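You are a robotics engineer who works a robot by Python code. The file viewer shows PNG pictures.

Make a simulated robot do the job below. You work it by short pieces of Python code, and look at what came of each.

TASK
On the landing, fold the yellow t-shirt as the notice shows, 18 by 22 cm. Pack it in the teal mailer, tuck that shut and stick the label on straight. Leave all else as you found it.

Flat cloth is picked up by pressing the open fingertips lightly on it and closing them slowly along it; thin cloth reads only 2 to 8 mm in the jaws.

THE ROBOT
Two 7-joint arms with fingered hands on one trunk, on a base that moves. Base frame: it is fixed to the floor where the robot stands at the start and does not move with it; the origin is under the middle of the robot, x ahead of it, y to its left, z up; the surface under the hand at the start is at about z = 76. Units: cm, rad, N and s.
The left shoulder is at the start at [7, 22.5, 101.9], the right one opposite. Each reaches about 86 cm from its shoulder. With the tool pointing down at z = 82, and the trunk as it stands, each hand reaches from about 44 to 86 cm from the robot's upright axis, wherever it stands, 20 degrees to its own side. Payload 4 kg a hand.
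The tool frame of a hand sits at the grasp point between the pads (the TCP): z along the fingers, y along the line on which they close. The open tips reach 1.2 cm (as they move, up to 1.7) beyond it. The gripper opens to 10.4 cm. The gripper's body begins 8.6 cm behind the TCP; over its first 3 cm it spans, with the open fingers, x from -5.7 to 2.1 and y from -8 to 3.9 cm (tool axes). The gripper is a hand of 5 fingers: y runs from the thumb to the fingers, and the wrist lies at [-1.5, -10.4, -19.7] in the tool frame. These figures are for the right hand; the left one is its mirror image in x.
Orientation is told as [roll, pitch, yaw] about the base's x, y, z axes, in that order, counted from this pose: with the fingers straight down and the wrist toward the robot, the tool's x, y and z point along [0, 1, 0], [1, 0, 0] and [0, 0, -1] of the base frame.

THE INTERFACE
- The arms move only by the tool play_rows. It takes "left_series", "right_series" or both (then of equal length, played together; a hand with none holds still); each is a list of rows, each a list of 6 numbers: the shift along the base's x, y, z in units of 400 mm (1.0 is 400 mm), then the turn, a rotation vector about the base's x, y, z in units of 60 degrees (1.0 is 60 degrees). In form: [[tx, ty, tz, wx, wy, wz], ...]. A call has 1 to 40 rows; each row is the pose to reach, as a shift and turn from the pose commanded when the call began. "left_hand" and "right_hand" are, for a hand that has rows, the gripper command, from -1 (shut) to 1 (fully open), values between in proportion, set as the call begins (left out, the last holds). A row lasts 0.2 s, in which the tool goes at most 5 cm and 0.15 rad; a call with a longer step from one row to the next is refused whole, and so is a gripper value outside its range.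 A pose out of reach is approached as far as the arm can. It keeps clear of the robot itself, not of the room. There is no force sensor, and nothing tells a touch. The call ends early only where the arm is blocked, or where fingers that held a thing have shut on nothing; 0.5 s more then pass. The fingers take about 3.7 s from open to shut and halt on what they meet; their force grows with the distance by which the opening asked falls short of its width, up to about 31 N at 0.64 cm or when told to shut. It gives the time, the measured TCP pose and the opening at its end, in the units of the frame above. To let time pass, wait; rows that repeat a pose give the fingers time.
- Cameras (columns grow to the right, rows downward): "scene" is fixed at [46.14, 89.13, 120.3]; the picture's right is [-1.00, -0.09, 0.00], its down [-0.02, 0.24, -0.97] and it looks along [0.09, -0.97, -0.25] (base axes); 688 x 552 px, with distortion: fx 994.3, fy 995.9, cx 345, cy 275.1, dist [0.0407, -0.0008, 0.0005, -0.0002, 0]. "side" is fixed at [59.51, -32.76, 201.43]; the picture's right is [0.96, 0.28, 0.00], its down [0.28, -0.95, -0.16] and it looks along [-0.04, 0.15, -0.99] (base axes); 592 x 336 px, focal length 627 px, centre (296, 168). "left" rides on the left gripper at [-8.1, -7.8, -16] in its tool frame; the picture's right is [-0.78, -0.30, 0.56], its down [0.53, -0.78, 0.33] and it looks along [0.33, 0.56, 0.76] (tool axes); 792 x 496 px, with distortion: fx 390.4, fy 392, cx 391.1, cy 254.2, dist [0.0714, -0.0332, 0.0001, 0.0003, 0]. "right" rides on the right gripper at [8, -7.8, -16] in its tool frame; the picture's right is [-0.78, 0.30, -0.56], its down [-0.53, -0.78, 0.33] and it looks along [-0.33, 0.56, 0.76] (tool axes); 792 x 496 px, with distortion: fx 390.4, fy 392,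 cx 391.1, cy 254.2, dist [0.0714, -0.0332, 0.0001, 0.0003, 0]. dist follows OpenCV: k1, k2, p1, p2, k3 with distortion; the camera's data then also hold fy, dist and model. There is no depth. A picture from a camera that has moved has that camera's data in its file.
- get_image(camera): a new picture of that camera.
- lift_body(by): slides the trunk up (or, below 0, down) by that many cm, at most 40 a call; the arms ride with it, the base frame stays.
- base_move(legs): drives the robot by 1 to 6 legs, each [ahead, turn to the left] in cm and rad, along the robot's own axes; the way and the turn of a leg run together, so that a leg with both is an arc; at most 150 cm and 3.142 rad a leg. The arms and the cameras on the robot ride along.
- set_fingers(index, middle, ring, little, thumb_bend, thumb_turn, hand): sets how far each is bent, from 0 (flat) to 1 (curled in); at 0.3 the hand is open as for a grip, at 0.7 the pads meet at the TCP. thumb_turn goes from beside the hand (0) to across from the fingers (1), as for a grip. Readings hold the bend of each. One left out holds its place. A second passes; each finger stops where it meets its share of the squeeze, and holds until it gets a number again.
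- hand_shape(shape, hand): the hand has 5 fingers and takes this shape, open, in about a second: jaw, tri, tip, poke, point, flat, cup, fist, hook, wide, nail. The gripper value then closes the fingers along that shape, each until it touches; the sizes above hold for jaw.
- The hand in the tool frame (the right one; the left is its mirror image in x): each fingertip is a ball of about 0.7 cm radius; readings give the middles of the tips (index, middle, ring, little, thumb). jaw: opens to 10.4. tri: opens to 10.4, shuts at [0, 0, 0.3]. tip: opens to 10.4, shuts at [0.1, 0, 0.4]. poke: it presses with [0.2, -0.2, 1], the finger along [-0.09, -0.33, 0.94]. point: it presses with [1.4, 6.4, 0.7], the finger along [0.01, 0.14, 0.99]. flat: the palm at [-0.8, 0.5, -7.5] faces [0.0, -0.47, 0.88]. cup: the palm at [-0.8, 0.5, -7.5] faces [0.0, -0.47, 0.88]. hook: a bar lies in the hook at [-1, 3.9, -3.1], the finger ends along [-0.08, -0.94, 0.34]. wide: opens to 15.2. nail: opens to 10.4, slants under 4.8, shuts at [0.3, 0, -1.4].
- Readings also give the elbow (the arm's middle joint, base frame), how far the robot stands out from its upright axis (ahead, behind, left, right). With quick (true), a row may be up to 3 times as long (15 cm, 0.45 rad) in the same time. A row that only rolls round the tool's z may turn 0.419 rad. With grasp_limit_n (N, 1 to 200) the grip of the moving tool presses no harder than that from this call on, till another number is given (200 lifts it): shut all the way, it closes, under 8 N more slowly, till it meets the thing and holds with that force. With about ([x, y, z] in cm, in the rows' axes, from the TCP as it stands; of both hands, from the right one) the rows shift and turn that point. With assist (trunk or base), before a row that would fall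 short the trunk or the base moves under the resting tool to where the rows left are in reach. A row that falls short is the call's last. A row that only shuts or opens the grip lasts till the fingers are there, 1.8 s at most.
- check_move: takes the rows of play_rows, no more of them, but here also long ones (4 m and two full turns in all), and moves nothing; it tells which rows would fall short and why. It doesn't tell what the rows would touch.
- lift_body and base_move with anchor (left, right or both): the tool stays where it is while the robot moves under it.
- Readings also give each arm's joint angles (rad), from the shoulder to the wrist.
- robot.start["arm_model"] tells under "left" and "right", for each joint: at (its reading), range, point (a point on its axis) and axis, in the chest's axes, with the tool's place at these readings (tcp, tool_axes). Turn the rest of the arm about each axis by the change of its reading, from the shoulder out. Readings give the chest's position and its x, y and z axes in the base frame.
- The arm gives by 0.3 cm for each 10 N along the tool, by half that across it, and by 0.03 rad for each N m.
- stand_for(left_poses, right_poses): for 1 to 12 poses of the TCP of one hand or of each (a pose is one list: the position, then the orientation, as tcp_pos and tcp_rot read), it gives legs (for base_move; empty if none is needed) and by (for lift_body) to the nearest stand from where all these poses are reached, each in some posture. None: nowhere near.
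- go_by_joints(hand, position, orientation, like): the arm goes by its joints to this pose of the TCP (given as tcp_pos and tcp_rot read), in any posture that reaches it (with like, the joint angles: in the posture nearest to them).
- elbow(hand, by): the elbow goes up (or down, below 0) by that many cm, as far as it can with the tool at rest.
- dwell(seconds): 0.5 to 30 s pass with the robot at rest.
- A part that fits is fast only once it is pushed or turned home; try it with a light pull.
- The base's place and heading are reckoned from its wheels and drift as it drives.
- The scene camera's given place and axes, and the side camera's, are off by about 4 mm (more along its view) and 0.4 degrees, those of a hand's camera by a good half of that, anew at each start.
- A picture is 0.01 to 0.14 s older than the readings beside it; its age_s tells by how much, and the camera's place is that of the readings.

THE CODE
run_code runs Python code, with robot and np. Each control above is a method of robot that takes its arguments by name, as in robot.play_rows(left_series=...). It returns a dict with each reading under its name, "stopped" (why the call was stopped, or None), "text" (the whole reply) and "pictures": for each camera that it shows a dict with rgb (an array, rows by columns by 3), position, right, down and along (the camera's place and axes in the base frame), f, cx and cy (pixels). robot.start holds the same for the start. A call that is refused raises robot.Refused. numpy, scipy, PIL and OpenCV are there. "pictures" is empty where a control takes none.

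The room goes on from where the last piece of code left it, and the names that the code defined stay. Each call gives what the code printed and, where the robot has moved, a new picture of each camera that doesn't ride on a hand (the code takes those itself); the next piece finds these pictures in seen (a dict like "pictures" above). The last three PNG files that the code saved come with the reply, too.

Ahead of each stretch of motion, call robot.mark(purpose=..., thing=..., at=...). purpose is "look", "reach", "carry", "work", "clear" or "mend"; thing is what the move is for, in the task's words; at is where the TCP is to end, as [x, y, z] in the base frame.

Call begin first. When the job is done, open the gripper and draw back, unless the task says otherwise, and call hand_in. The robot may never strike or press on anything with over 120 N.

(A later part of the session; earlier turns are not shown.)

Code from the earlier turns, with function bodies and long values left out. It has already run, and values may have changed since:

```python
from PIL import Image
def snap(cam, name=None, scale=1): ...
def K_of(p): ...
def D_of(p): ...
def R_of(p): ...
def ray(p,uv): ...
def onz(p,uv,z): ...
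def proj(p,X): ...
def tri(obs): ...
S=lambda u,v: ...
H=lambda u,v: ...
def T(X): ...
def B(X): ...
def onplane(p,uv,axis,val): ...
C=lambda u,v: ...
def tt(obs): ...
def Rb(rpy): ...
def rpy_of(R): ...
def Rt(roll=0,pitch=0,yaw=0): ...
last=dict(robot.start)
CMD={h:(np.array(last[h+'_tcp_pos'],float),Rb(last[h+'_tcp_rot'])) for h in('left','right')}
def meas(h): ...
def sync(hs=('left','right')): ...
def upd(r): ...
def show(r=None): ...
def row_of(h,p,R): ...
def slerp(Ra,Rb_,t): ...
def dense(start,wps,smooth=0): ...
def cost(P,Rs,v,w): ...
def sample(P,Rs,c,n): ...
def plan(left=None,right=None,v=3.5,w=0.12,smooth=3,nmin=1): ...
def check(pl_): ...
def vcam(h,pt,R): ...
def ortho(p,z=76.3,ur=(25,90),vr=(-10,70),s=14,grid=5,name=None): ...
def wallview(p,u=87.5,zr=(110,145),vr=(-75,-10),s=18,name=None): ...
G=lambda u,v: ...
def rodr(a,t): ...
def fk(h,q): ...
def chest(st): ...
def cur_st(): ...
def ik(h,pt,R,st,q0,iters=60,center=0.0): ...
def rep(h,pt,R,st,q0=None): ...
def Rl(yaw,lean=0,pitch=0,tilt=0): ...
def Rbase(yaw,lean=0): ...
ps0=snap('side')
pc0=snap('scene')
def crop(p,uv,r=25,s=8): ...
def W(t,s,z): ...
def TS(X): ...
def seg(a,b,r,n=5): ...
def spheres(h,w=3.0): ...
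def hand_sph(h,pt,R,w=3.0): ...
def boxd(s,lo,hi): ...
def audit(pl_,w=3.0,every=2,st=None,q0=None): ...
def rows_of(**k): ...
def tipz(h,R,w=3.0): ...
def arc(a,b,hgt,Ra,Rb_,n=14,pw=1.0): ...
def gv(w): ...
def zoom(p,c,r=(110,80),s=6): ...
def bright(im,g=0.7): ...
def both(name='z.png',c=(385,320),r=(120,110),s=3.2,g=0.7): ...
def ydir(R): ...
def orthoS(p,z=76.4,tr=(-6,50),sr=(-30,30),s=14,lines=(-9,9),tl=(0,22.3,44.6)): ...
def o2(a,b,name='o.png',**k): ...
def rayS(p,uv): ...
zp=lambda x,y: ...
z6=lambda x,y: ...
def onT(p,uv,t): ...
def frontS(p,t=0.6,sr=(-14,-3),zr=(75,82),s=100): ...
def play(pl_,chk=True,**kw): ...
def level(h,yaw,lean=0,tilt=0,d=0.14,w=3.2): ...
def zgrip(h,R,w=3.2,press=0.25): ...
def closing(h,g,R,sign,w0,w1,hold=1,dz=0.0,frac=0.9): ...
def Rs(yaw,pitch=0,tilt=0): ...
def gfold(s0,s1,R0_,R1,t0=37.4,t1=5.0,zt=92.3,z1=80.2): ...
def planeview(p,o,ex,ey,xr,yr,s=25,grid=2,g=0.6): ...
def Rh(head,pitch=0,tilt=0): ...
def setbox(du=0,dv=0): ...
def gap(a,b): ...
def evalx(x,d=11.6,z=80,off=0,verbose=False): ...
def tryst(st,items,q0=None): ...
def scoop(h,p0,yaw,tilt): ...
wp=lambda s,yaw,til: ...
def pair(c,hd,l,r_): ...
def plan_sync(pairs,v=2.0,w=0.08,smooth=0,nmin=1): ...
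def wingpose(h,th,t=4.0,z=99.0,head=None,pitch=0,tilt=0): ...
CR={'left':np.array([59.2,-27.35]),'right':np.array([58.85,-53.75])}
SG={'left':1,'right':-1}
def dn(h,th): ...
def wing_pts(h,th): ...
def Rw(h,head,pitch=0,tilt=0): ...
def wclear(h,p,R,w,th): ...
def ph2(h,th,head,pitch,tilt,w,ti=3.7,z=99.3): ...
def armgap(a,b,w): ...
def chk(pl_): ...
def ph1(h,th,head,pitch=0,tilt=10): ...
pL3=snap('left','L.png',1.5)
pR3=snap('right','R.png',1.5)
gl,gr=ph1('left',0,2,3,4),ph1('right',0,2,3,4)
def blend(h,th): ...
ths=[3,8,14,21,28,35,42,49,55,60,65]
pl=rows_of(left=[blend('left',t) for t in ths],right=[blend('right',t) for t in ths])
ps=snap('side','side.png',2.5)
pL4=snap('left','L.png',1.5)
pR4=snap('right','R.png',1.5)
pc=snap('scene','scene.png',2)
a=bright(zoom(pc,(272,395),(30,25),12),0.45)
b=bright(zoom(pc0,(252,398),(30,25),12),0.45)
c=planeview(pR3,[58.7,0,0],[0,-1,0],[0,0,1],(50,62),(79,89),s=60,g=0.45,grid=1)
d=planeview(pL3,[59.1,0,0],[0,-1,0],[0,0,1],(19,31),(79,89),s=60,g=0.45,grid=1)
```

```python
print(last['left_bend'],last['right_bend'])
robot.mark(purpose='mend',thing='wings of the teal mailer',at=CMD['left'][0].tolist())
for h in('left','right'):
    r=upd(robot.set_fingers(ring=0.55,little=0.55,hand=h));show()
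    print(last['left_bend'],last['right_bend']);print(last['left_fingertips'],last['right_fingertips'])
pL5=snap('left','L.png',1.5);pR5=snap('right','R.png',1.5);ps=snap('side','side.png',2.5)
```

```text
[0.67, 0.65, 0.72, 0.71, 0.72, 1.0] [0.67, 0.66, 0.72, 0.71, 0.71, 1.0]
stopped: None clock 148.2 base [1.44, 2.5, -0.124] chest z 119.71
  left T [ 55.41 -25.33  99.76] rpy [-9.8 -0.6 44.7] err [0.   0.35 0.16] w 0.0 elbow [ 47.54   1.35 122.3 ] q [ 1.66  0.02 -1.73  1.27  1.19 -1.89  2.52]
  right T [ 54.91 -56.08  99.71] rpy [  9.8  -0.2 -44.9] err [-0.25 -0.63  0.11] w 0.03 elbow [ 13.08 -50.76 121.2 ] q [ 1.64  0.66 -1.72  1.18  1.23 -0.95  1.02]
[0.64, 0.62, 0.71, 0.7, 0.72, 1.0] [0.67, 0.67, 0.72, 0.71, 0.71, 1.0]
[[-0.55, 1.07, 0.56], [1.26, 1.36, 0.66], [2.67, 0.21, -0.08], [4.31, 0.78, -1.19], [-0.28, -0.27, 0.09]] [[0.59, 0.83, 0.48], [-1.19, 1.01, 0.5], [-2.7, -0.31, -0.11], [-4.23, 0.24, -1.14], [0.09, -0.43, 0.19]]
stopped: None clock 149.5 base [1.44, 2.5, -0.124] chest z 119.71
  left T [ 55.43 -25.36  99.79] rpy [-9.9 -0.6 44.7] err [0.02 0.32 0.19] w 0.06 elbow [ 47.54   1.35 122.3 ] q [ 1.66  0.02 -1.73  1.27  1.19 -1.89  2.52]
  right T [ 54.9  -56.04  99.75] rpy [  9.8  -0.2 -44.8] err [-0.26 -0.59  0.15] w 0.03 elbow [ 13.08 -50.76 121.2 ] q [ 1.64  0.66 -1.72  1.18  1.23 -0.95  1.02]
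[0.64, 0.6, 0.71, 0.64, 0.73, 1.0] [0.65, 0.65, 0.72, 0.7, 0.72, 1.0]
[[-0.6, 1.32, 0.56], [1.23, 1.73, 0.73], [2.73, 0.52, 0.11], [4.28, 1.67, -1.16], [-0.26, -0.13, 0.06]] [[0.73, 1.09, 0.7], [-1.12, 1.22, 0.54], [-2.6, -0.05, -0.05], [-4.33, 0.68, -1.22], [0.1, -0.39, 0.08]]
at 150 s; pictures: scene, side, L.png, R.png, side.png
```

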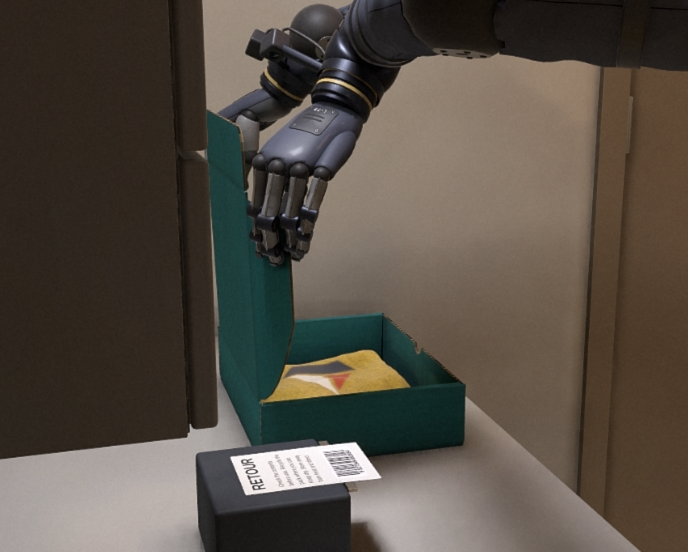

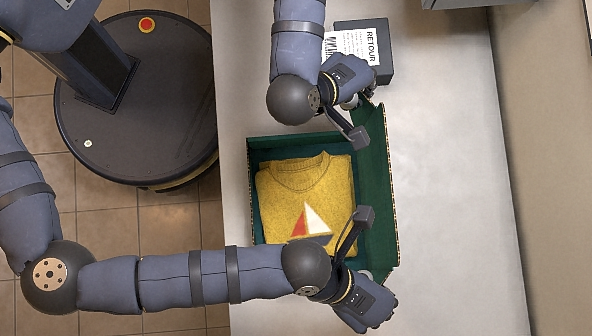

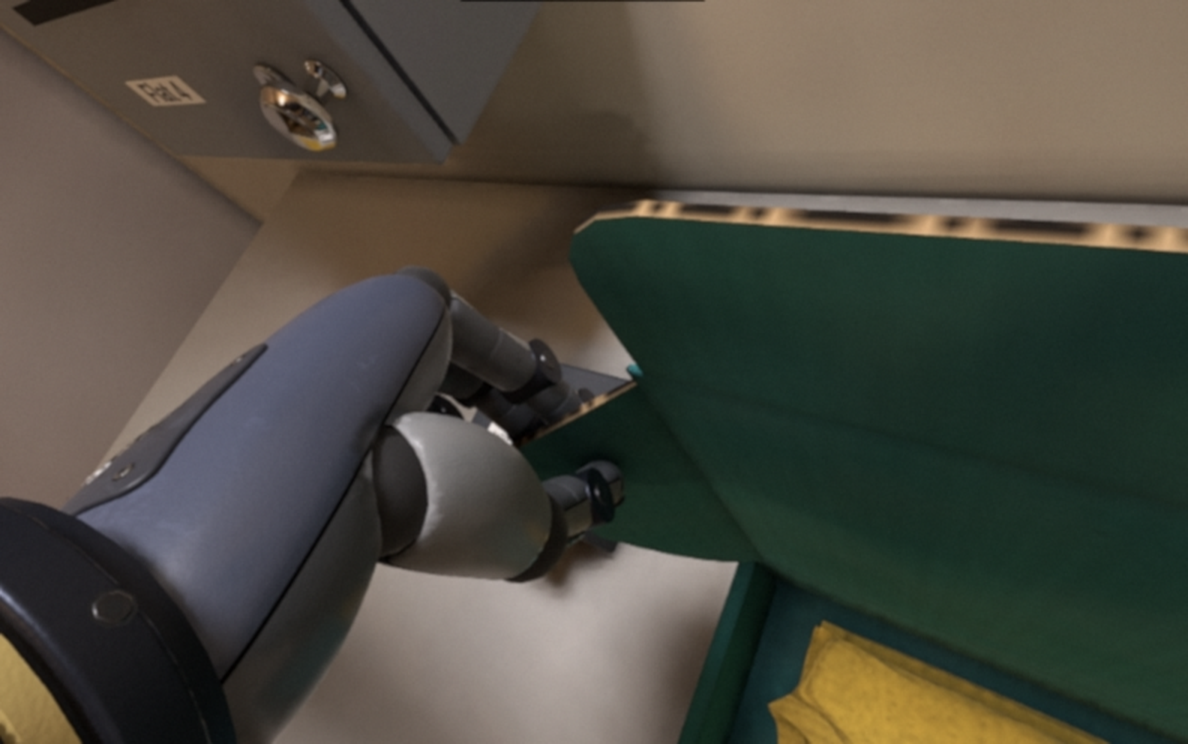

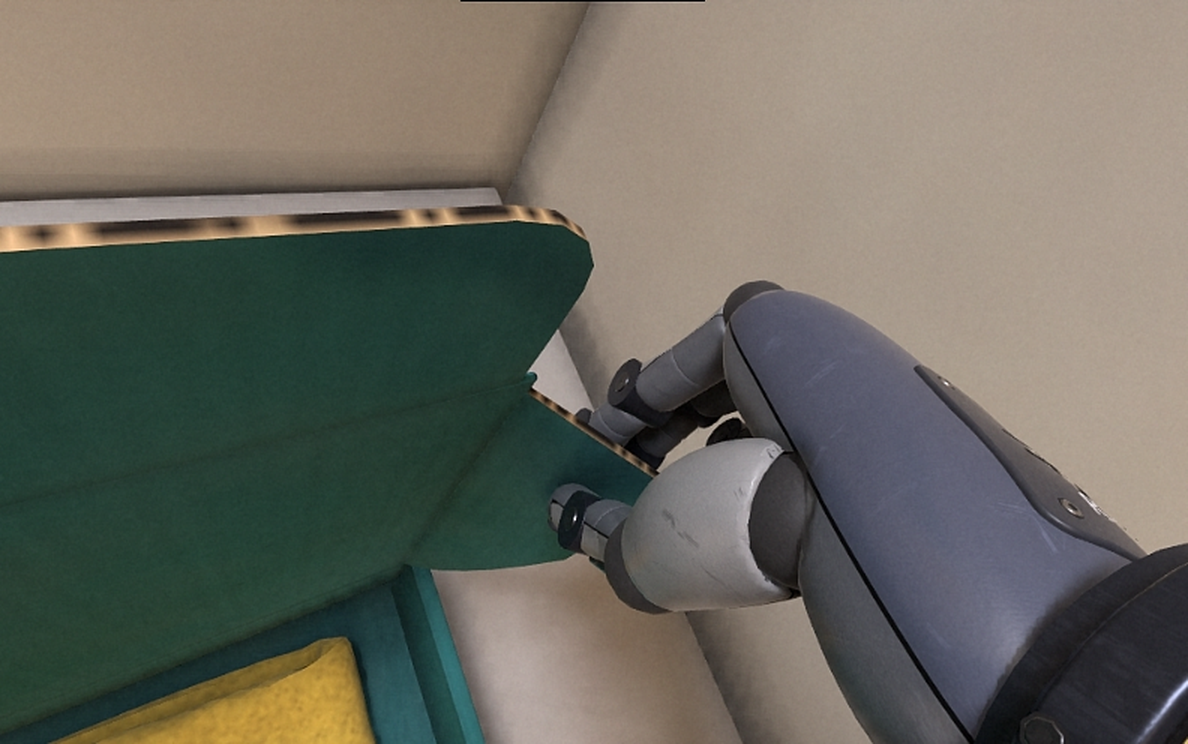

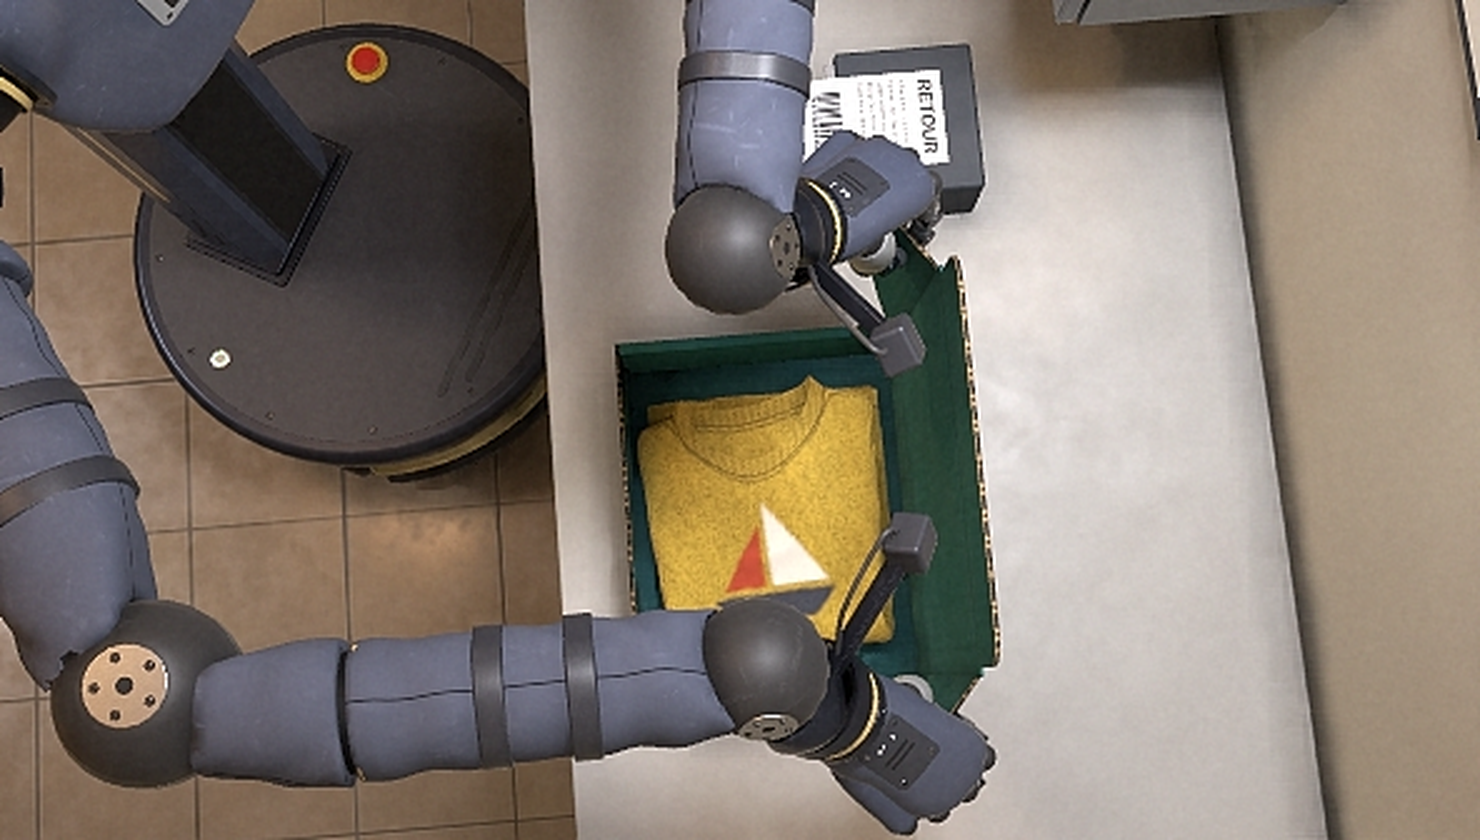

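```python
tg={}
for h in('left','right'):
    p,R=T(meas(h)[0]),CMD[h][1];d,n=dn(h,35)
    p0=np.r_[p[:2],99.6]
    tg[h]=[(p0+d*0.4,R),(p0+d*0.9,R),(p0+d*1.3,R),(p0+d*1.3,R)]
robot.mark(purpose='mend',thing='wings of the teal mailer',at=B(tg['left'][-1][0]).tolist())
r=play(rows_of(**tg),left_hand=gv(1.4),right_hand=gv(1.4));show()
print(last['left_fingertips'],last['right_fingertips'])
pL6=snap('left','L.png',1.5);pR6=snap('right','R.png',1.5);ps=snap('side','side.png',2.5)
```

```text
stopped: None clock 151.3 base [1.44, 2.5, -0.124] chest z 119.75
  left T [ 54.71 -24.28  99.54] rpy [-9.9 -0.1 44. ] err [ 0.02  0.02 -0.06] w 1.67 elbow [ 48.19   2.49 122.3 ] q [ 1.66  0.06 -1.72  1.36  1.19 -1.9   2.55]
  right T [ 54.11 -57.13  99.57] rpy [ 10.1   0.1 -44.1] err [-0.05 -0.02 -0.03] w 1.46 elbow [ 12.27 -51.2  121.4 ] q [ 1.64  0.69 -1.74  1.18  1.27 -0.93  0.97]
[[-0.61, 1.46, 0.39], [1.0, 1.73, 0.38], [2.85, 1.51, 0.09], [4.15, 2.23, -1.18], [-0.11, -1.35, 0.19]] [[0.57, 1.41, 0.43], [-1.13, 1.64, 0.38], [-2.73, 1.41, 0.03], [-4.31, 1.71, -1.18], [-0.05, -1.47, 0.33]]
at 151 s; pictures: scene, side, L.png, R.png, side.png
```

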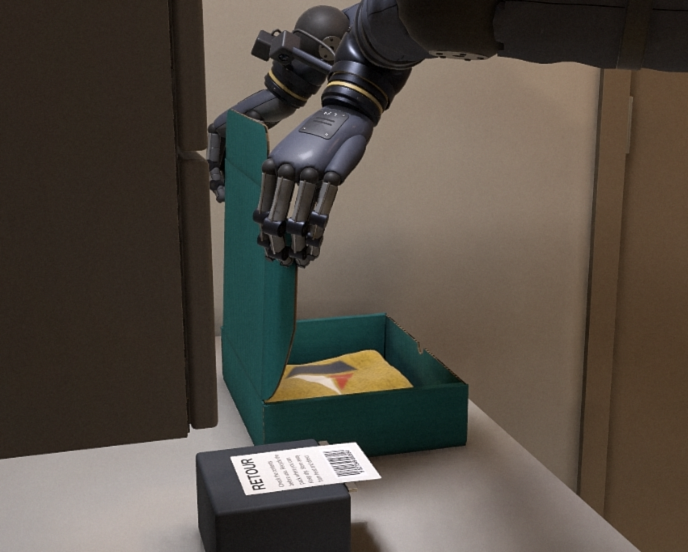

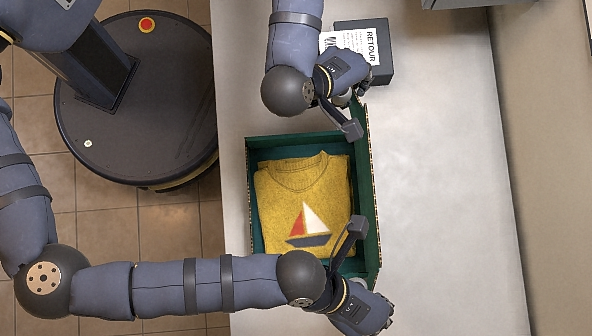

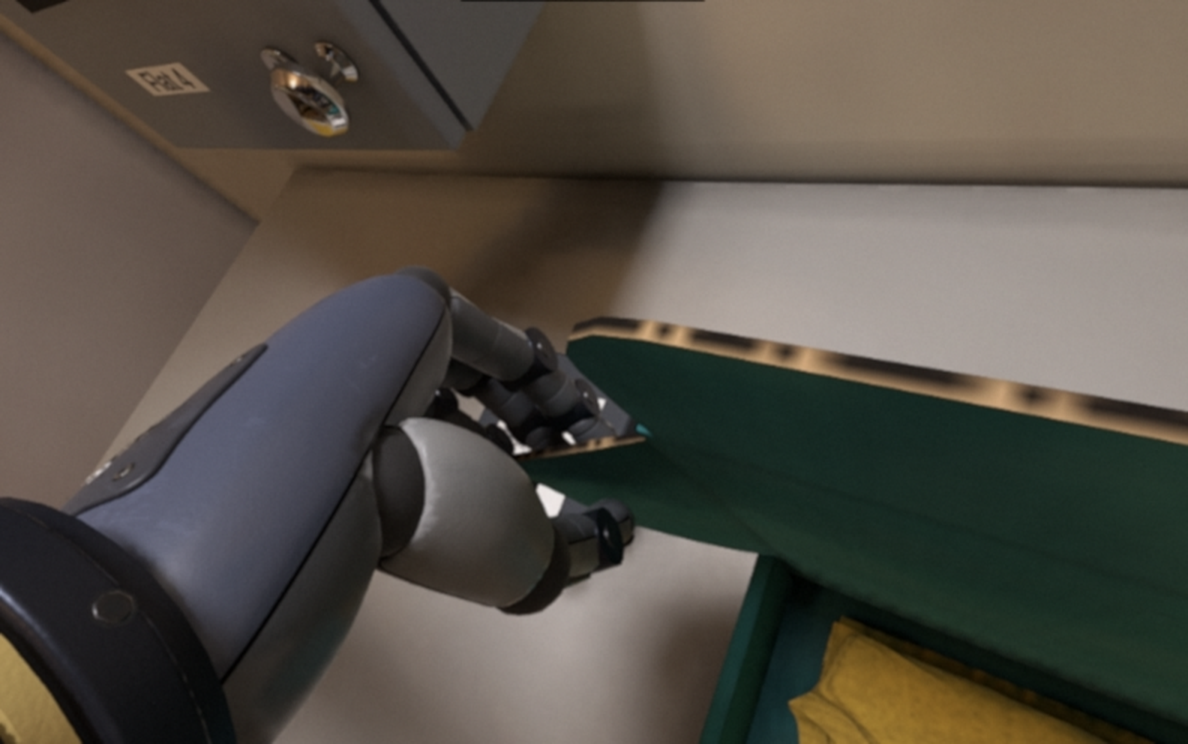

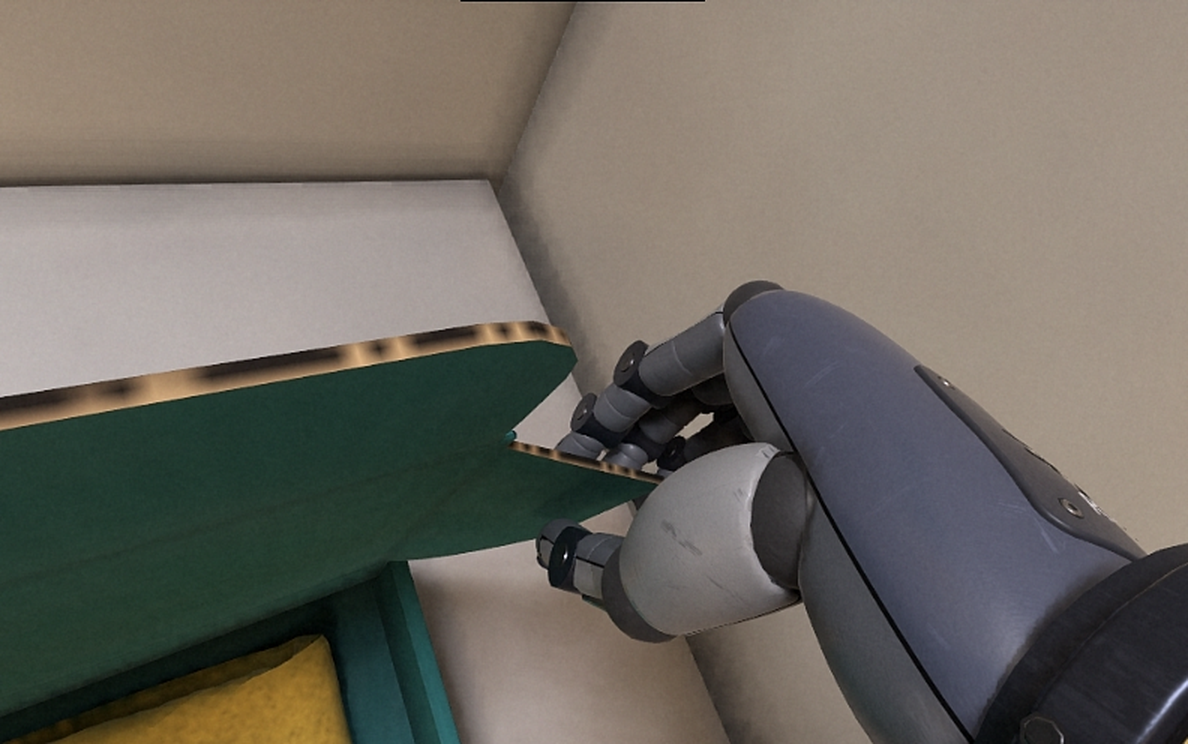

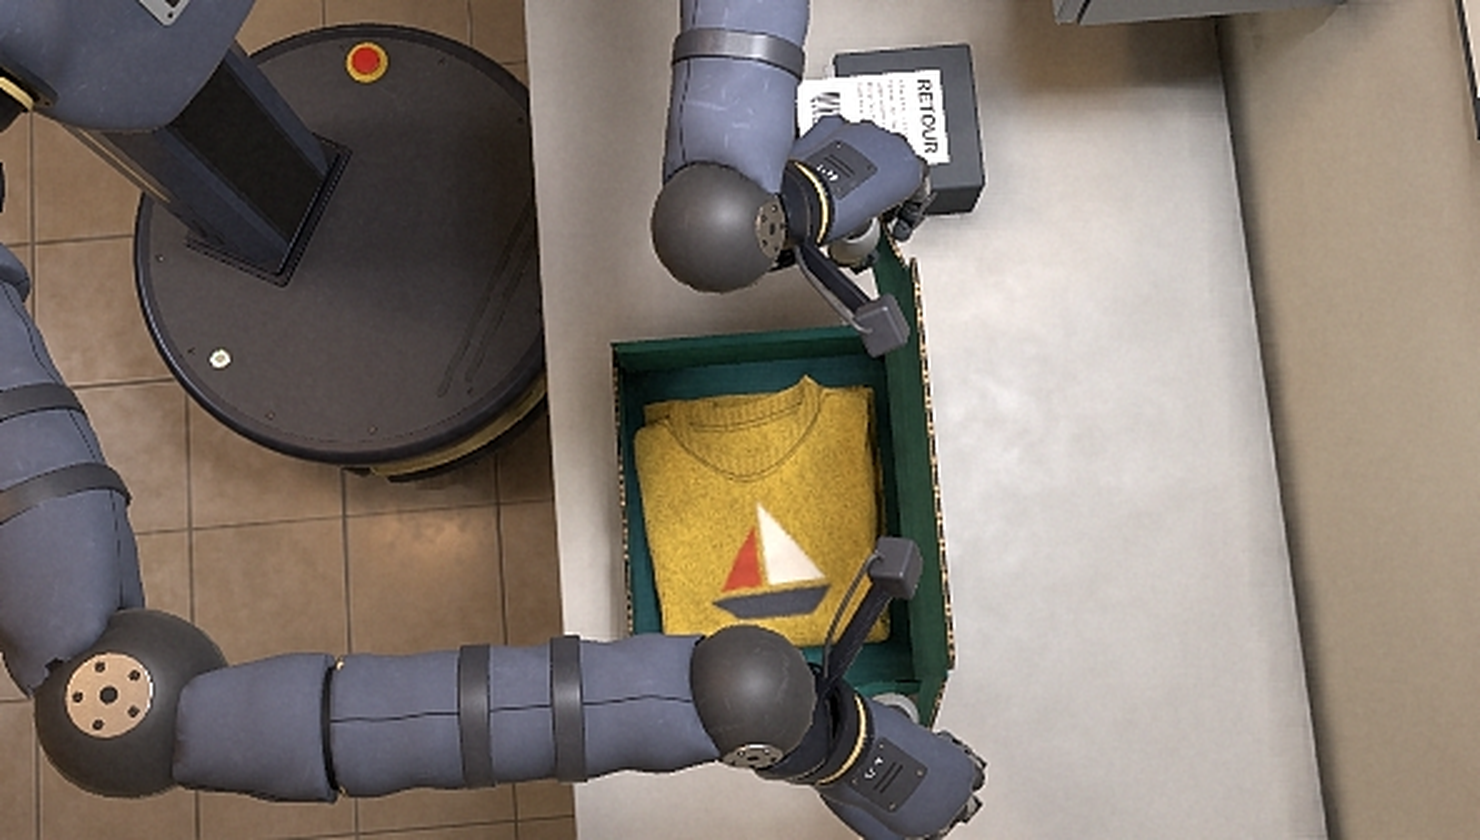

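```python
print('front L corner side',onplane(ps,[S(612,344)],2,82.6))
print('flap top L',onplane(ps,[S(914,265)],2,110.5),'R',onplane(ps,[S(951,664)],2,110.5))
nl=onplane(pL6,[H(645,440)],2,104.3);nr=onplane(pR6,[H(511,446)],2,104.1)
print('L notch',nl,'R notch',nr)
for z in(102.5,102.2,101.9):
    el=onplane(pL6,[H(520,459)],2,z);er=onplane(pR6,[H(661,481)],2,z)
    print(z,el,np.degrees(np.arctan2(nl[0]-el[0],el[1]-nl[1])).round(1),np.linalg.norm((el-nl)[:2]).round(2),er,np.degrees(np.arctan2(nr[0]-er[0],nr[1]-er[1])).round(1),np.linalg.norm((er-nr)[:2]).round(2))
for h in('left','right'):
    p,R=meas(h);print(h,(T(p)+T(np.array(last[h+'_fingertips'])@R.T)).round(2))
print('rim',onplane(pL6,[H(758,554)],2,82.6),onplane(pR6,[H(408,561)],2,82.3))
Image.fromarray(np.hstack([bright(zoom(pL6,H(590,470),(70,70),5),0.5),bright(zoom(pR6,H(570,480),(70,70),5),0.5)])).save('z5.png')
pc=snap('scene','scene.png',2)
```

```text
front L corner side [ 35.95 -25.92  82.6 ]
flap top L [ 56.1  -28.69 110.5 ] R [ 55.88 -52.3  110.5 ]
L notch [ 55.6  -27.56 104.3 ] R notch [ 55.18 -53.52 104.1 ]
102.5 [ 54.41 -23.14 102.5 ] 15.0 4.57 [ 53.28 -58.26 102.5 ] 21.8 5.1
102.2 [ 54.45 -22.92 102.2 ] 13.8 4.78 [ 53.31 -58.48 102.2 ] 20.7 5.3
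101.9 [ 54.49 -22.7  101.9 ] 12.8 4.98 [ 53.33 -58.69 101.9 ] 19.6 5.49
left [[ 56.23 -23.75  99.26]
 [ 55.32 -22.42  99.  ]
 [ 53.86 -21.22  98.96]
 [ 53.34 -19.64  99.99]
 [ 53.84 -25.32  99.37]]
right [[ 55.57 -57.65  99.24]
 [ 54.56 -59.02  98.99]
 [ 53.26 -60.03  99.06]
 [ 52.24 -61.51  99.97]
 [ 53.06 -56.1   99.24]]
rim [ 56.48 -25.93  82.6 ] [ 55.82 -55.    82.3 ]
at 151 s; pictures: z5.png, scene.png
```

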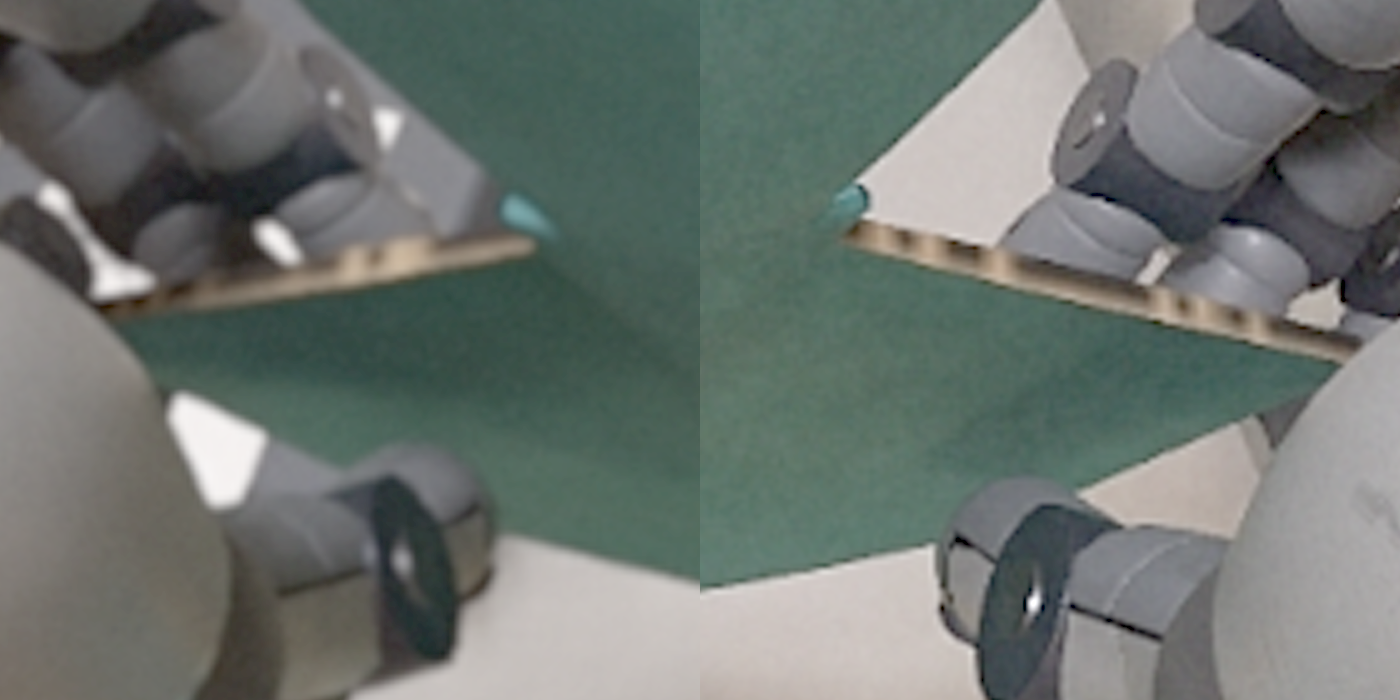

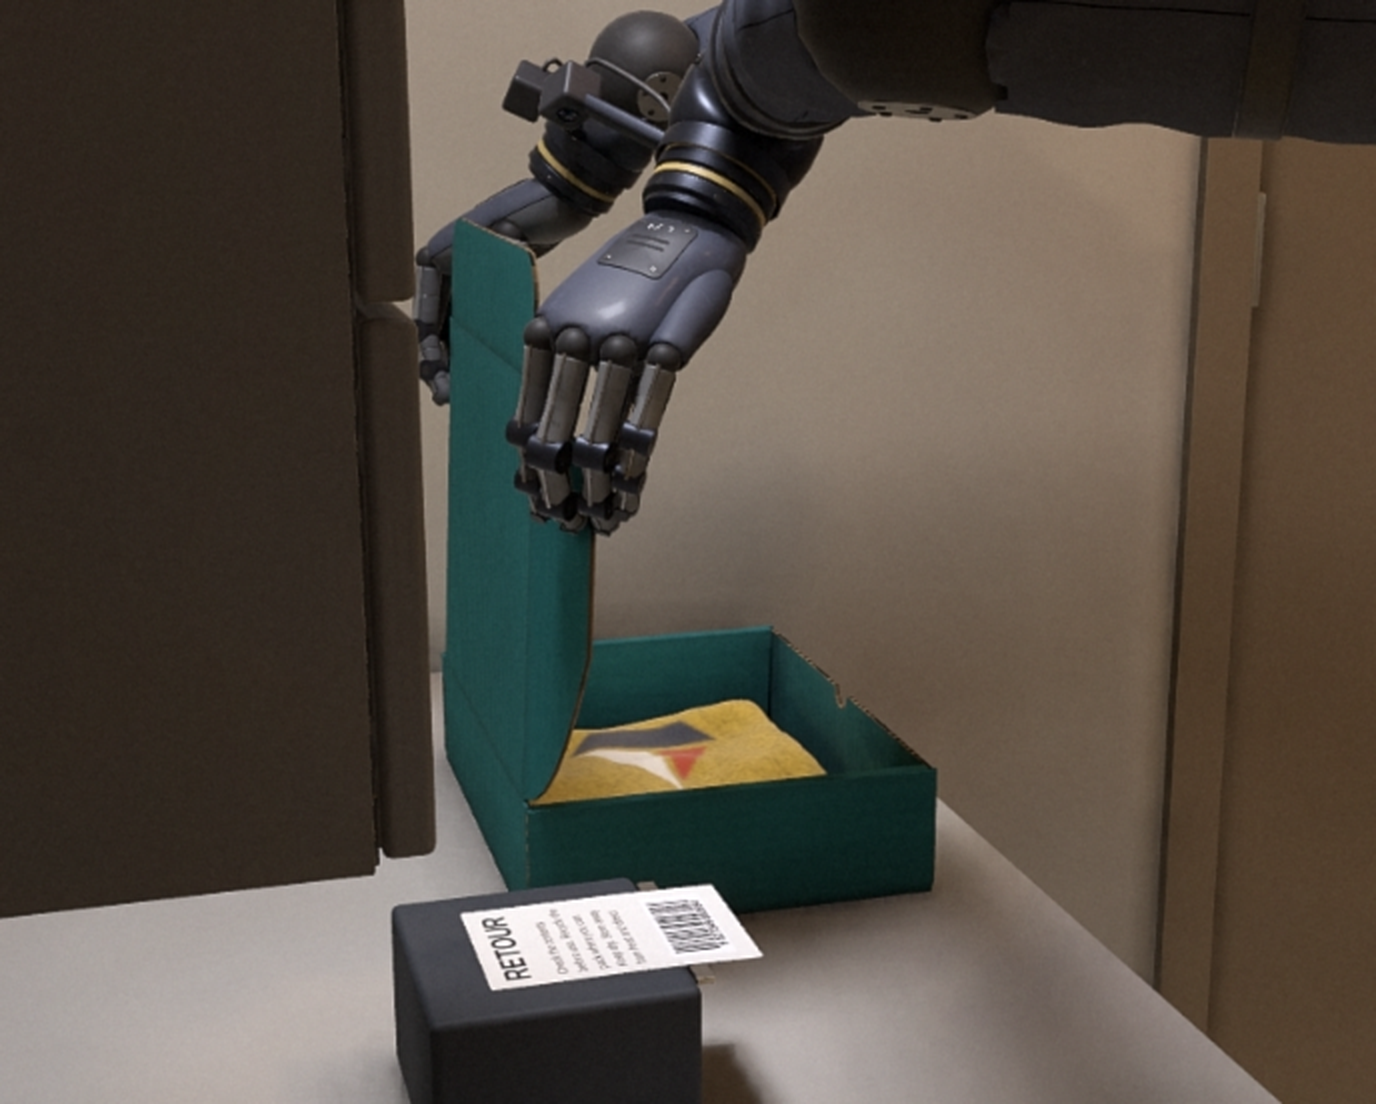

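```python
tg={}
for h in('left','right'):
    p,R=T(CMD[h][0]),CMD[h][1];d,n=dn(h,40)
    q=p+np.array([0.9,0,0])-d*0.15
    tg[h]=[((p+q)/2,R),(q,R)]
robot.mark(purpose='reach',thing='wings of the teal mailer',at=B(tg['left'][-1][0]).tolist())
r=play(rows_of(**tg),grasp_limit_n=15)
for h in('left','right'):
    r=upd(robot.set_fingers(index=0.74,middle=0.74,thumb_bend=0.74,ring=0.61,little=0.59,hand=h))
    print(last['left_bend'],last['right_bend']);print(last['left_fingertips'],last['right_fingertips'])
show()
pL7=snap('left','L.png',1.5);pR7=snap('right','R.png',1.5);ps=snap('side','side.png',2.5)
```

```text
[0.72, 0.69, 0.62, 0.59, 0.69, 1.0] [0.65, 0.64, 0.65, 0.65, 0.65, 1.0]
[[-0.68, 0.27, 0.03], [1.08, 1.1, 0.31], [2.71, 1.88, 0.0], [4.31, 2.38, -1.17], [-0.02, -0.82, 0.24]] [[0.57, 1.41, 0.43], [-1.07, 1.43, 0.53], [-2.78, 1.42, -0.06], [-4.31, 1.67, -1.23], [-0.05, -1.47, 0.33]]
[0.72, 0.69, 0.62, 0.59, 0.69, 1.0] [0.72, 0.68, 0.61, 0.59, 0.69, 1.0]
[[-0.68, 0.27, 0.03], [1.08, 1.1, 0.31], [2.71, 1.88, 0.0], [4.31, 2.38, -1.17], [-0.02, -0.82, 0.24]] [[0.5, 0.58, 0.12], [-1.06, 1.05, 0.34], [-2.81, 1.89, 0.0], [-4.16, 2.35, -1.13], [0.13, -0.74, 0.32]]
stopped: None clock 154.5 base [1.44, 2.5, -0.124] chest z 119.75
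  left T [ 55.7  -24.44  99.63] rpy [-9.9 -0.1 43.9] err [ 0.01 -0.03  0.03] w 0.0 elbow [ 48.19   2.49 122.3 ] q [ 1.66  0.06 -1.72  1.32  1.18 -1.89  2.52]
  right T [ 55.13 -56.97  99.55] rpy [ 10.1   0.2 -44. ] err [-0.03  0.02 -0.05] w 0.0 elbow [ 13.34 -50.64 121.2 ] q [ 1.64  0.65 -1.73  1.13  1.28 -0.93  0.95]
at 154 s; pictures: scene, side, L.png, R.png, side.png
```

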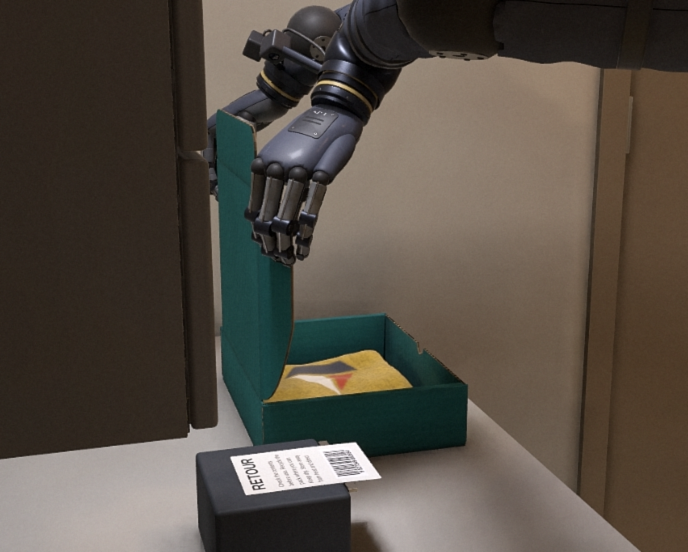

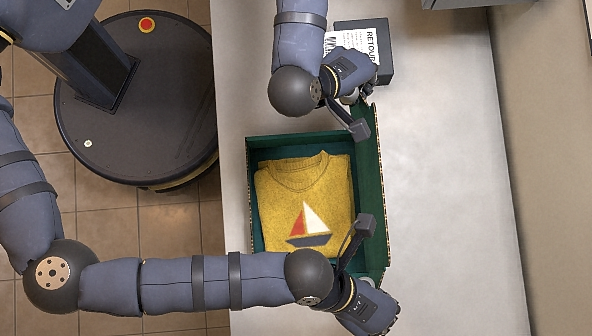

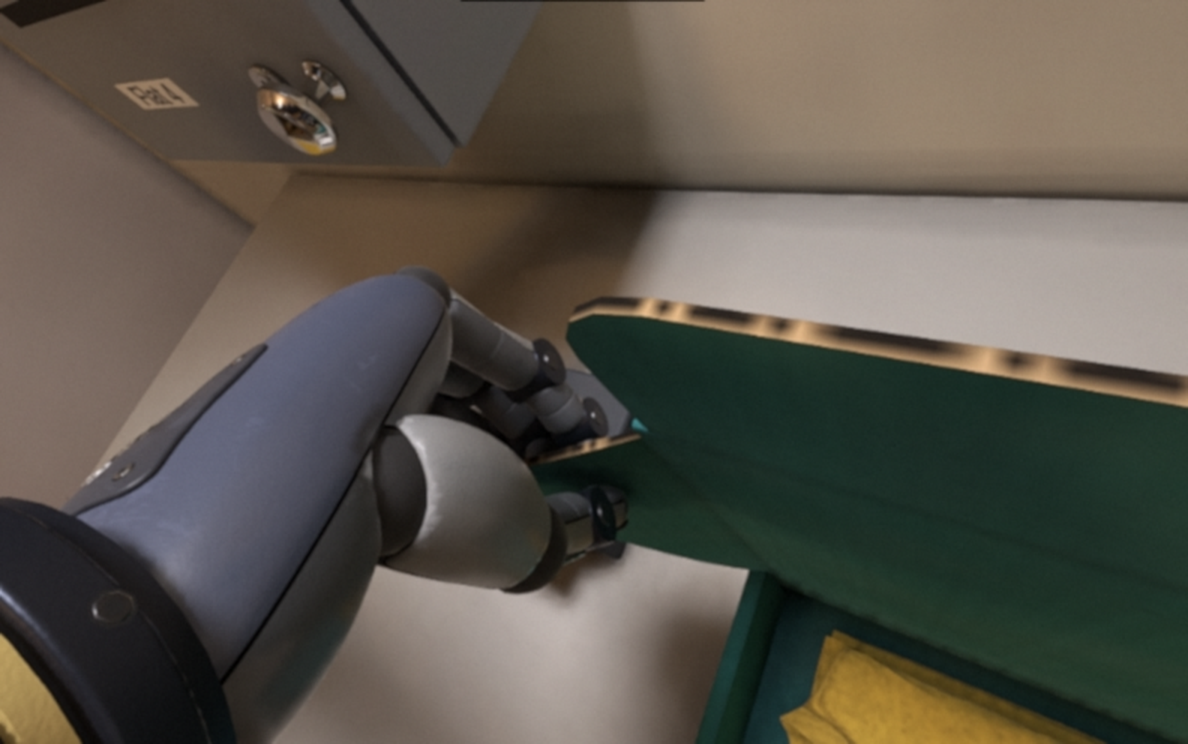

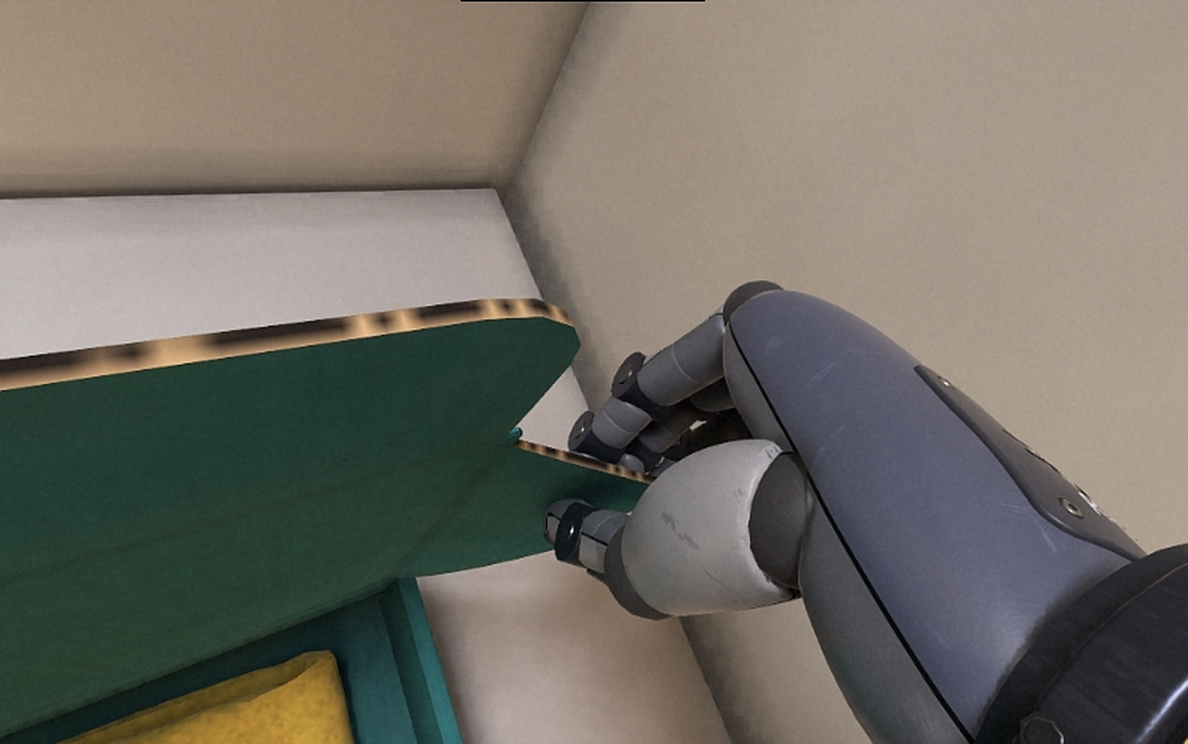

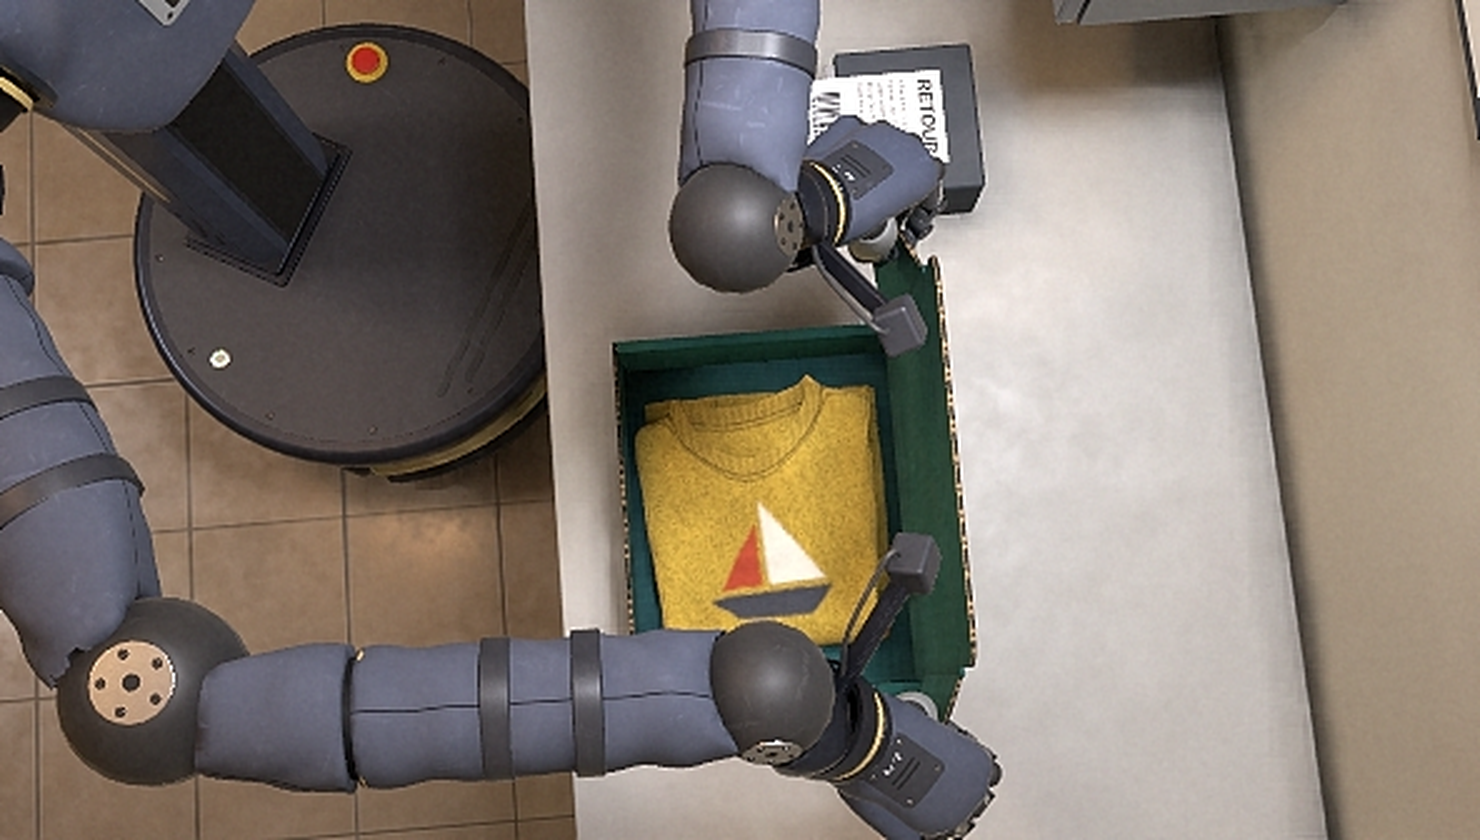

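```python
CR['left']=np.array([56.8,-27.55]);CR['right']=np.array([56.45,-53.6])
def rel(h,du,dv,R=None,z=99.6): return np.array([CR[h][0]+du,CR[h][1]+SG[h]*dv,z]),(CMD[h][1] if R is None else R)
def wingang(pl_,pr_,a,b,c,d,zl=102.3):
    nl=onplane(pl_,[H(*a)],2,104.3);el=onplane(pl_,[H(*b)],2,zl);nr=onplane(pr_,[H(*c)],2,104.1);er=onplane(pr_,[H(*d)],2,zl)
    print('L notch',nl,'ang',np.degrees(np.arctan2(nl[0]-el[0],el[1]-nl[1])).round(1),np.linalg.norm((el-nl)[:2]).round(1),'R notch',nr,'ang',np.degrees(np.arctan2(nr[0]-er[0],nr[1]-er[1])).round(1),np.linalg.norm((er-nr)[:2]).round(1))
path=[(-1.3,2.9),(-1.55,2.55),(-1.85,2.2),(-2.15,1.85),(-2.4,1.5)]
pl=rows_of(left=[rel('left',a,b-0.1) for a,b in path],right=[rel('right',a-0.15,b+0.1) for a,b in path])
robot.mark(purpose='work',thing='wings of the teal mailer',at=pl['left'][-1][0].tolist())
r=play(pl);show();print(last['left_fingertips'],last['right_fingertips'])
pL8=snap('left','L.png',1.5);pR8=snap('right','R.png',1.5);ps=snap('side','side.png',2.5)
```

```text
stopped: None clock 155.9 base [1.44, 2.5, -0.124] chest z 119.75
  left T [ 54.55 -25.89  99.62] rpy [-9.8 -0.4 44.3] err [0.15 0.26 0.02] w 0.0 elbow [ 47.27   0.92 122.  ] q [ 1.65  0.   -1.71  1.27  1.18 -1.9   2.52]
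  right T [ 53.73 -55.69  99.61] rpy [  9.9  -0.1 -44.6] err [-0.17 -0.49  0.01] w 0.0 elbow [ 11.88 -51.37 121.5 ] q [ 1.65  0.7  -1.74  1.25  1.22 -0.95  1.05]
[[-0.58, 0.68, 0.2], [1.17, 1.03, 0.08], [2.71, 1.88, 0.0], [4.31, 2.38, -1.17], [-0.08, -0.51, 0.19]] [[0.52, 0.97, 0.25], [-1.13, 0.68, 0.15], [-2.81, 1.89, 0.0], [-4.16, 2.35, -1.13], [0.23, -0.52, 0.19]]
at 156 s; pictures: scene, side, L.png, R.png, side.png
```

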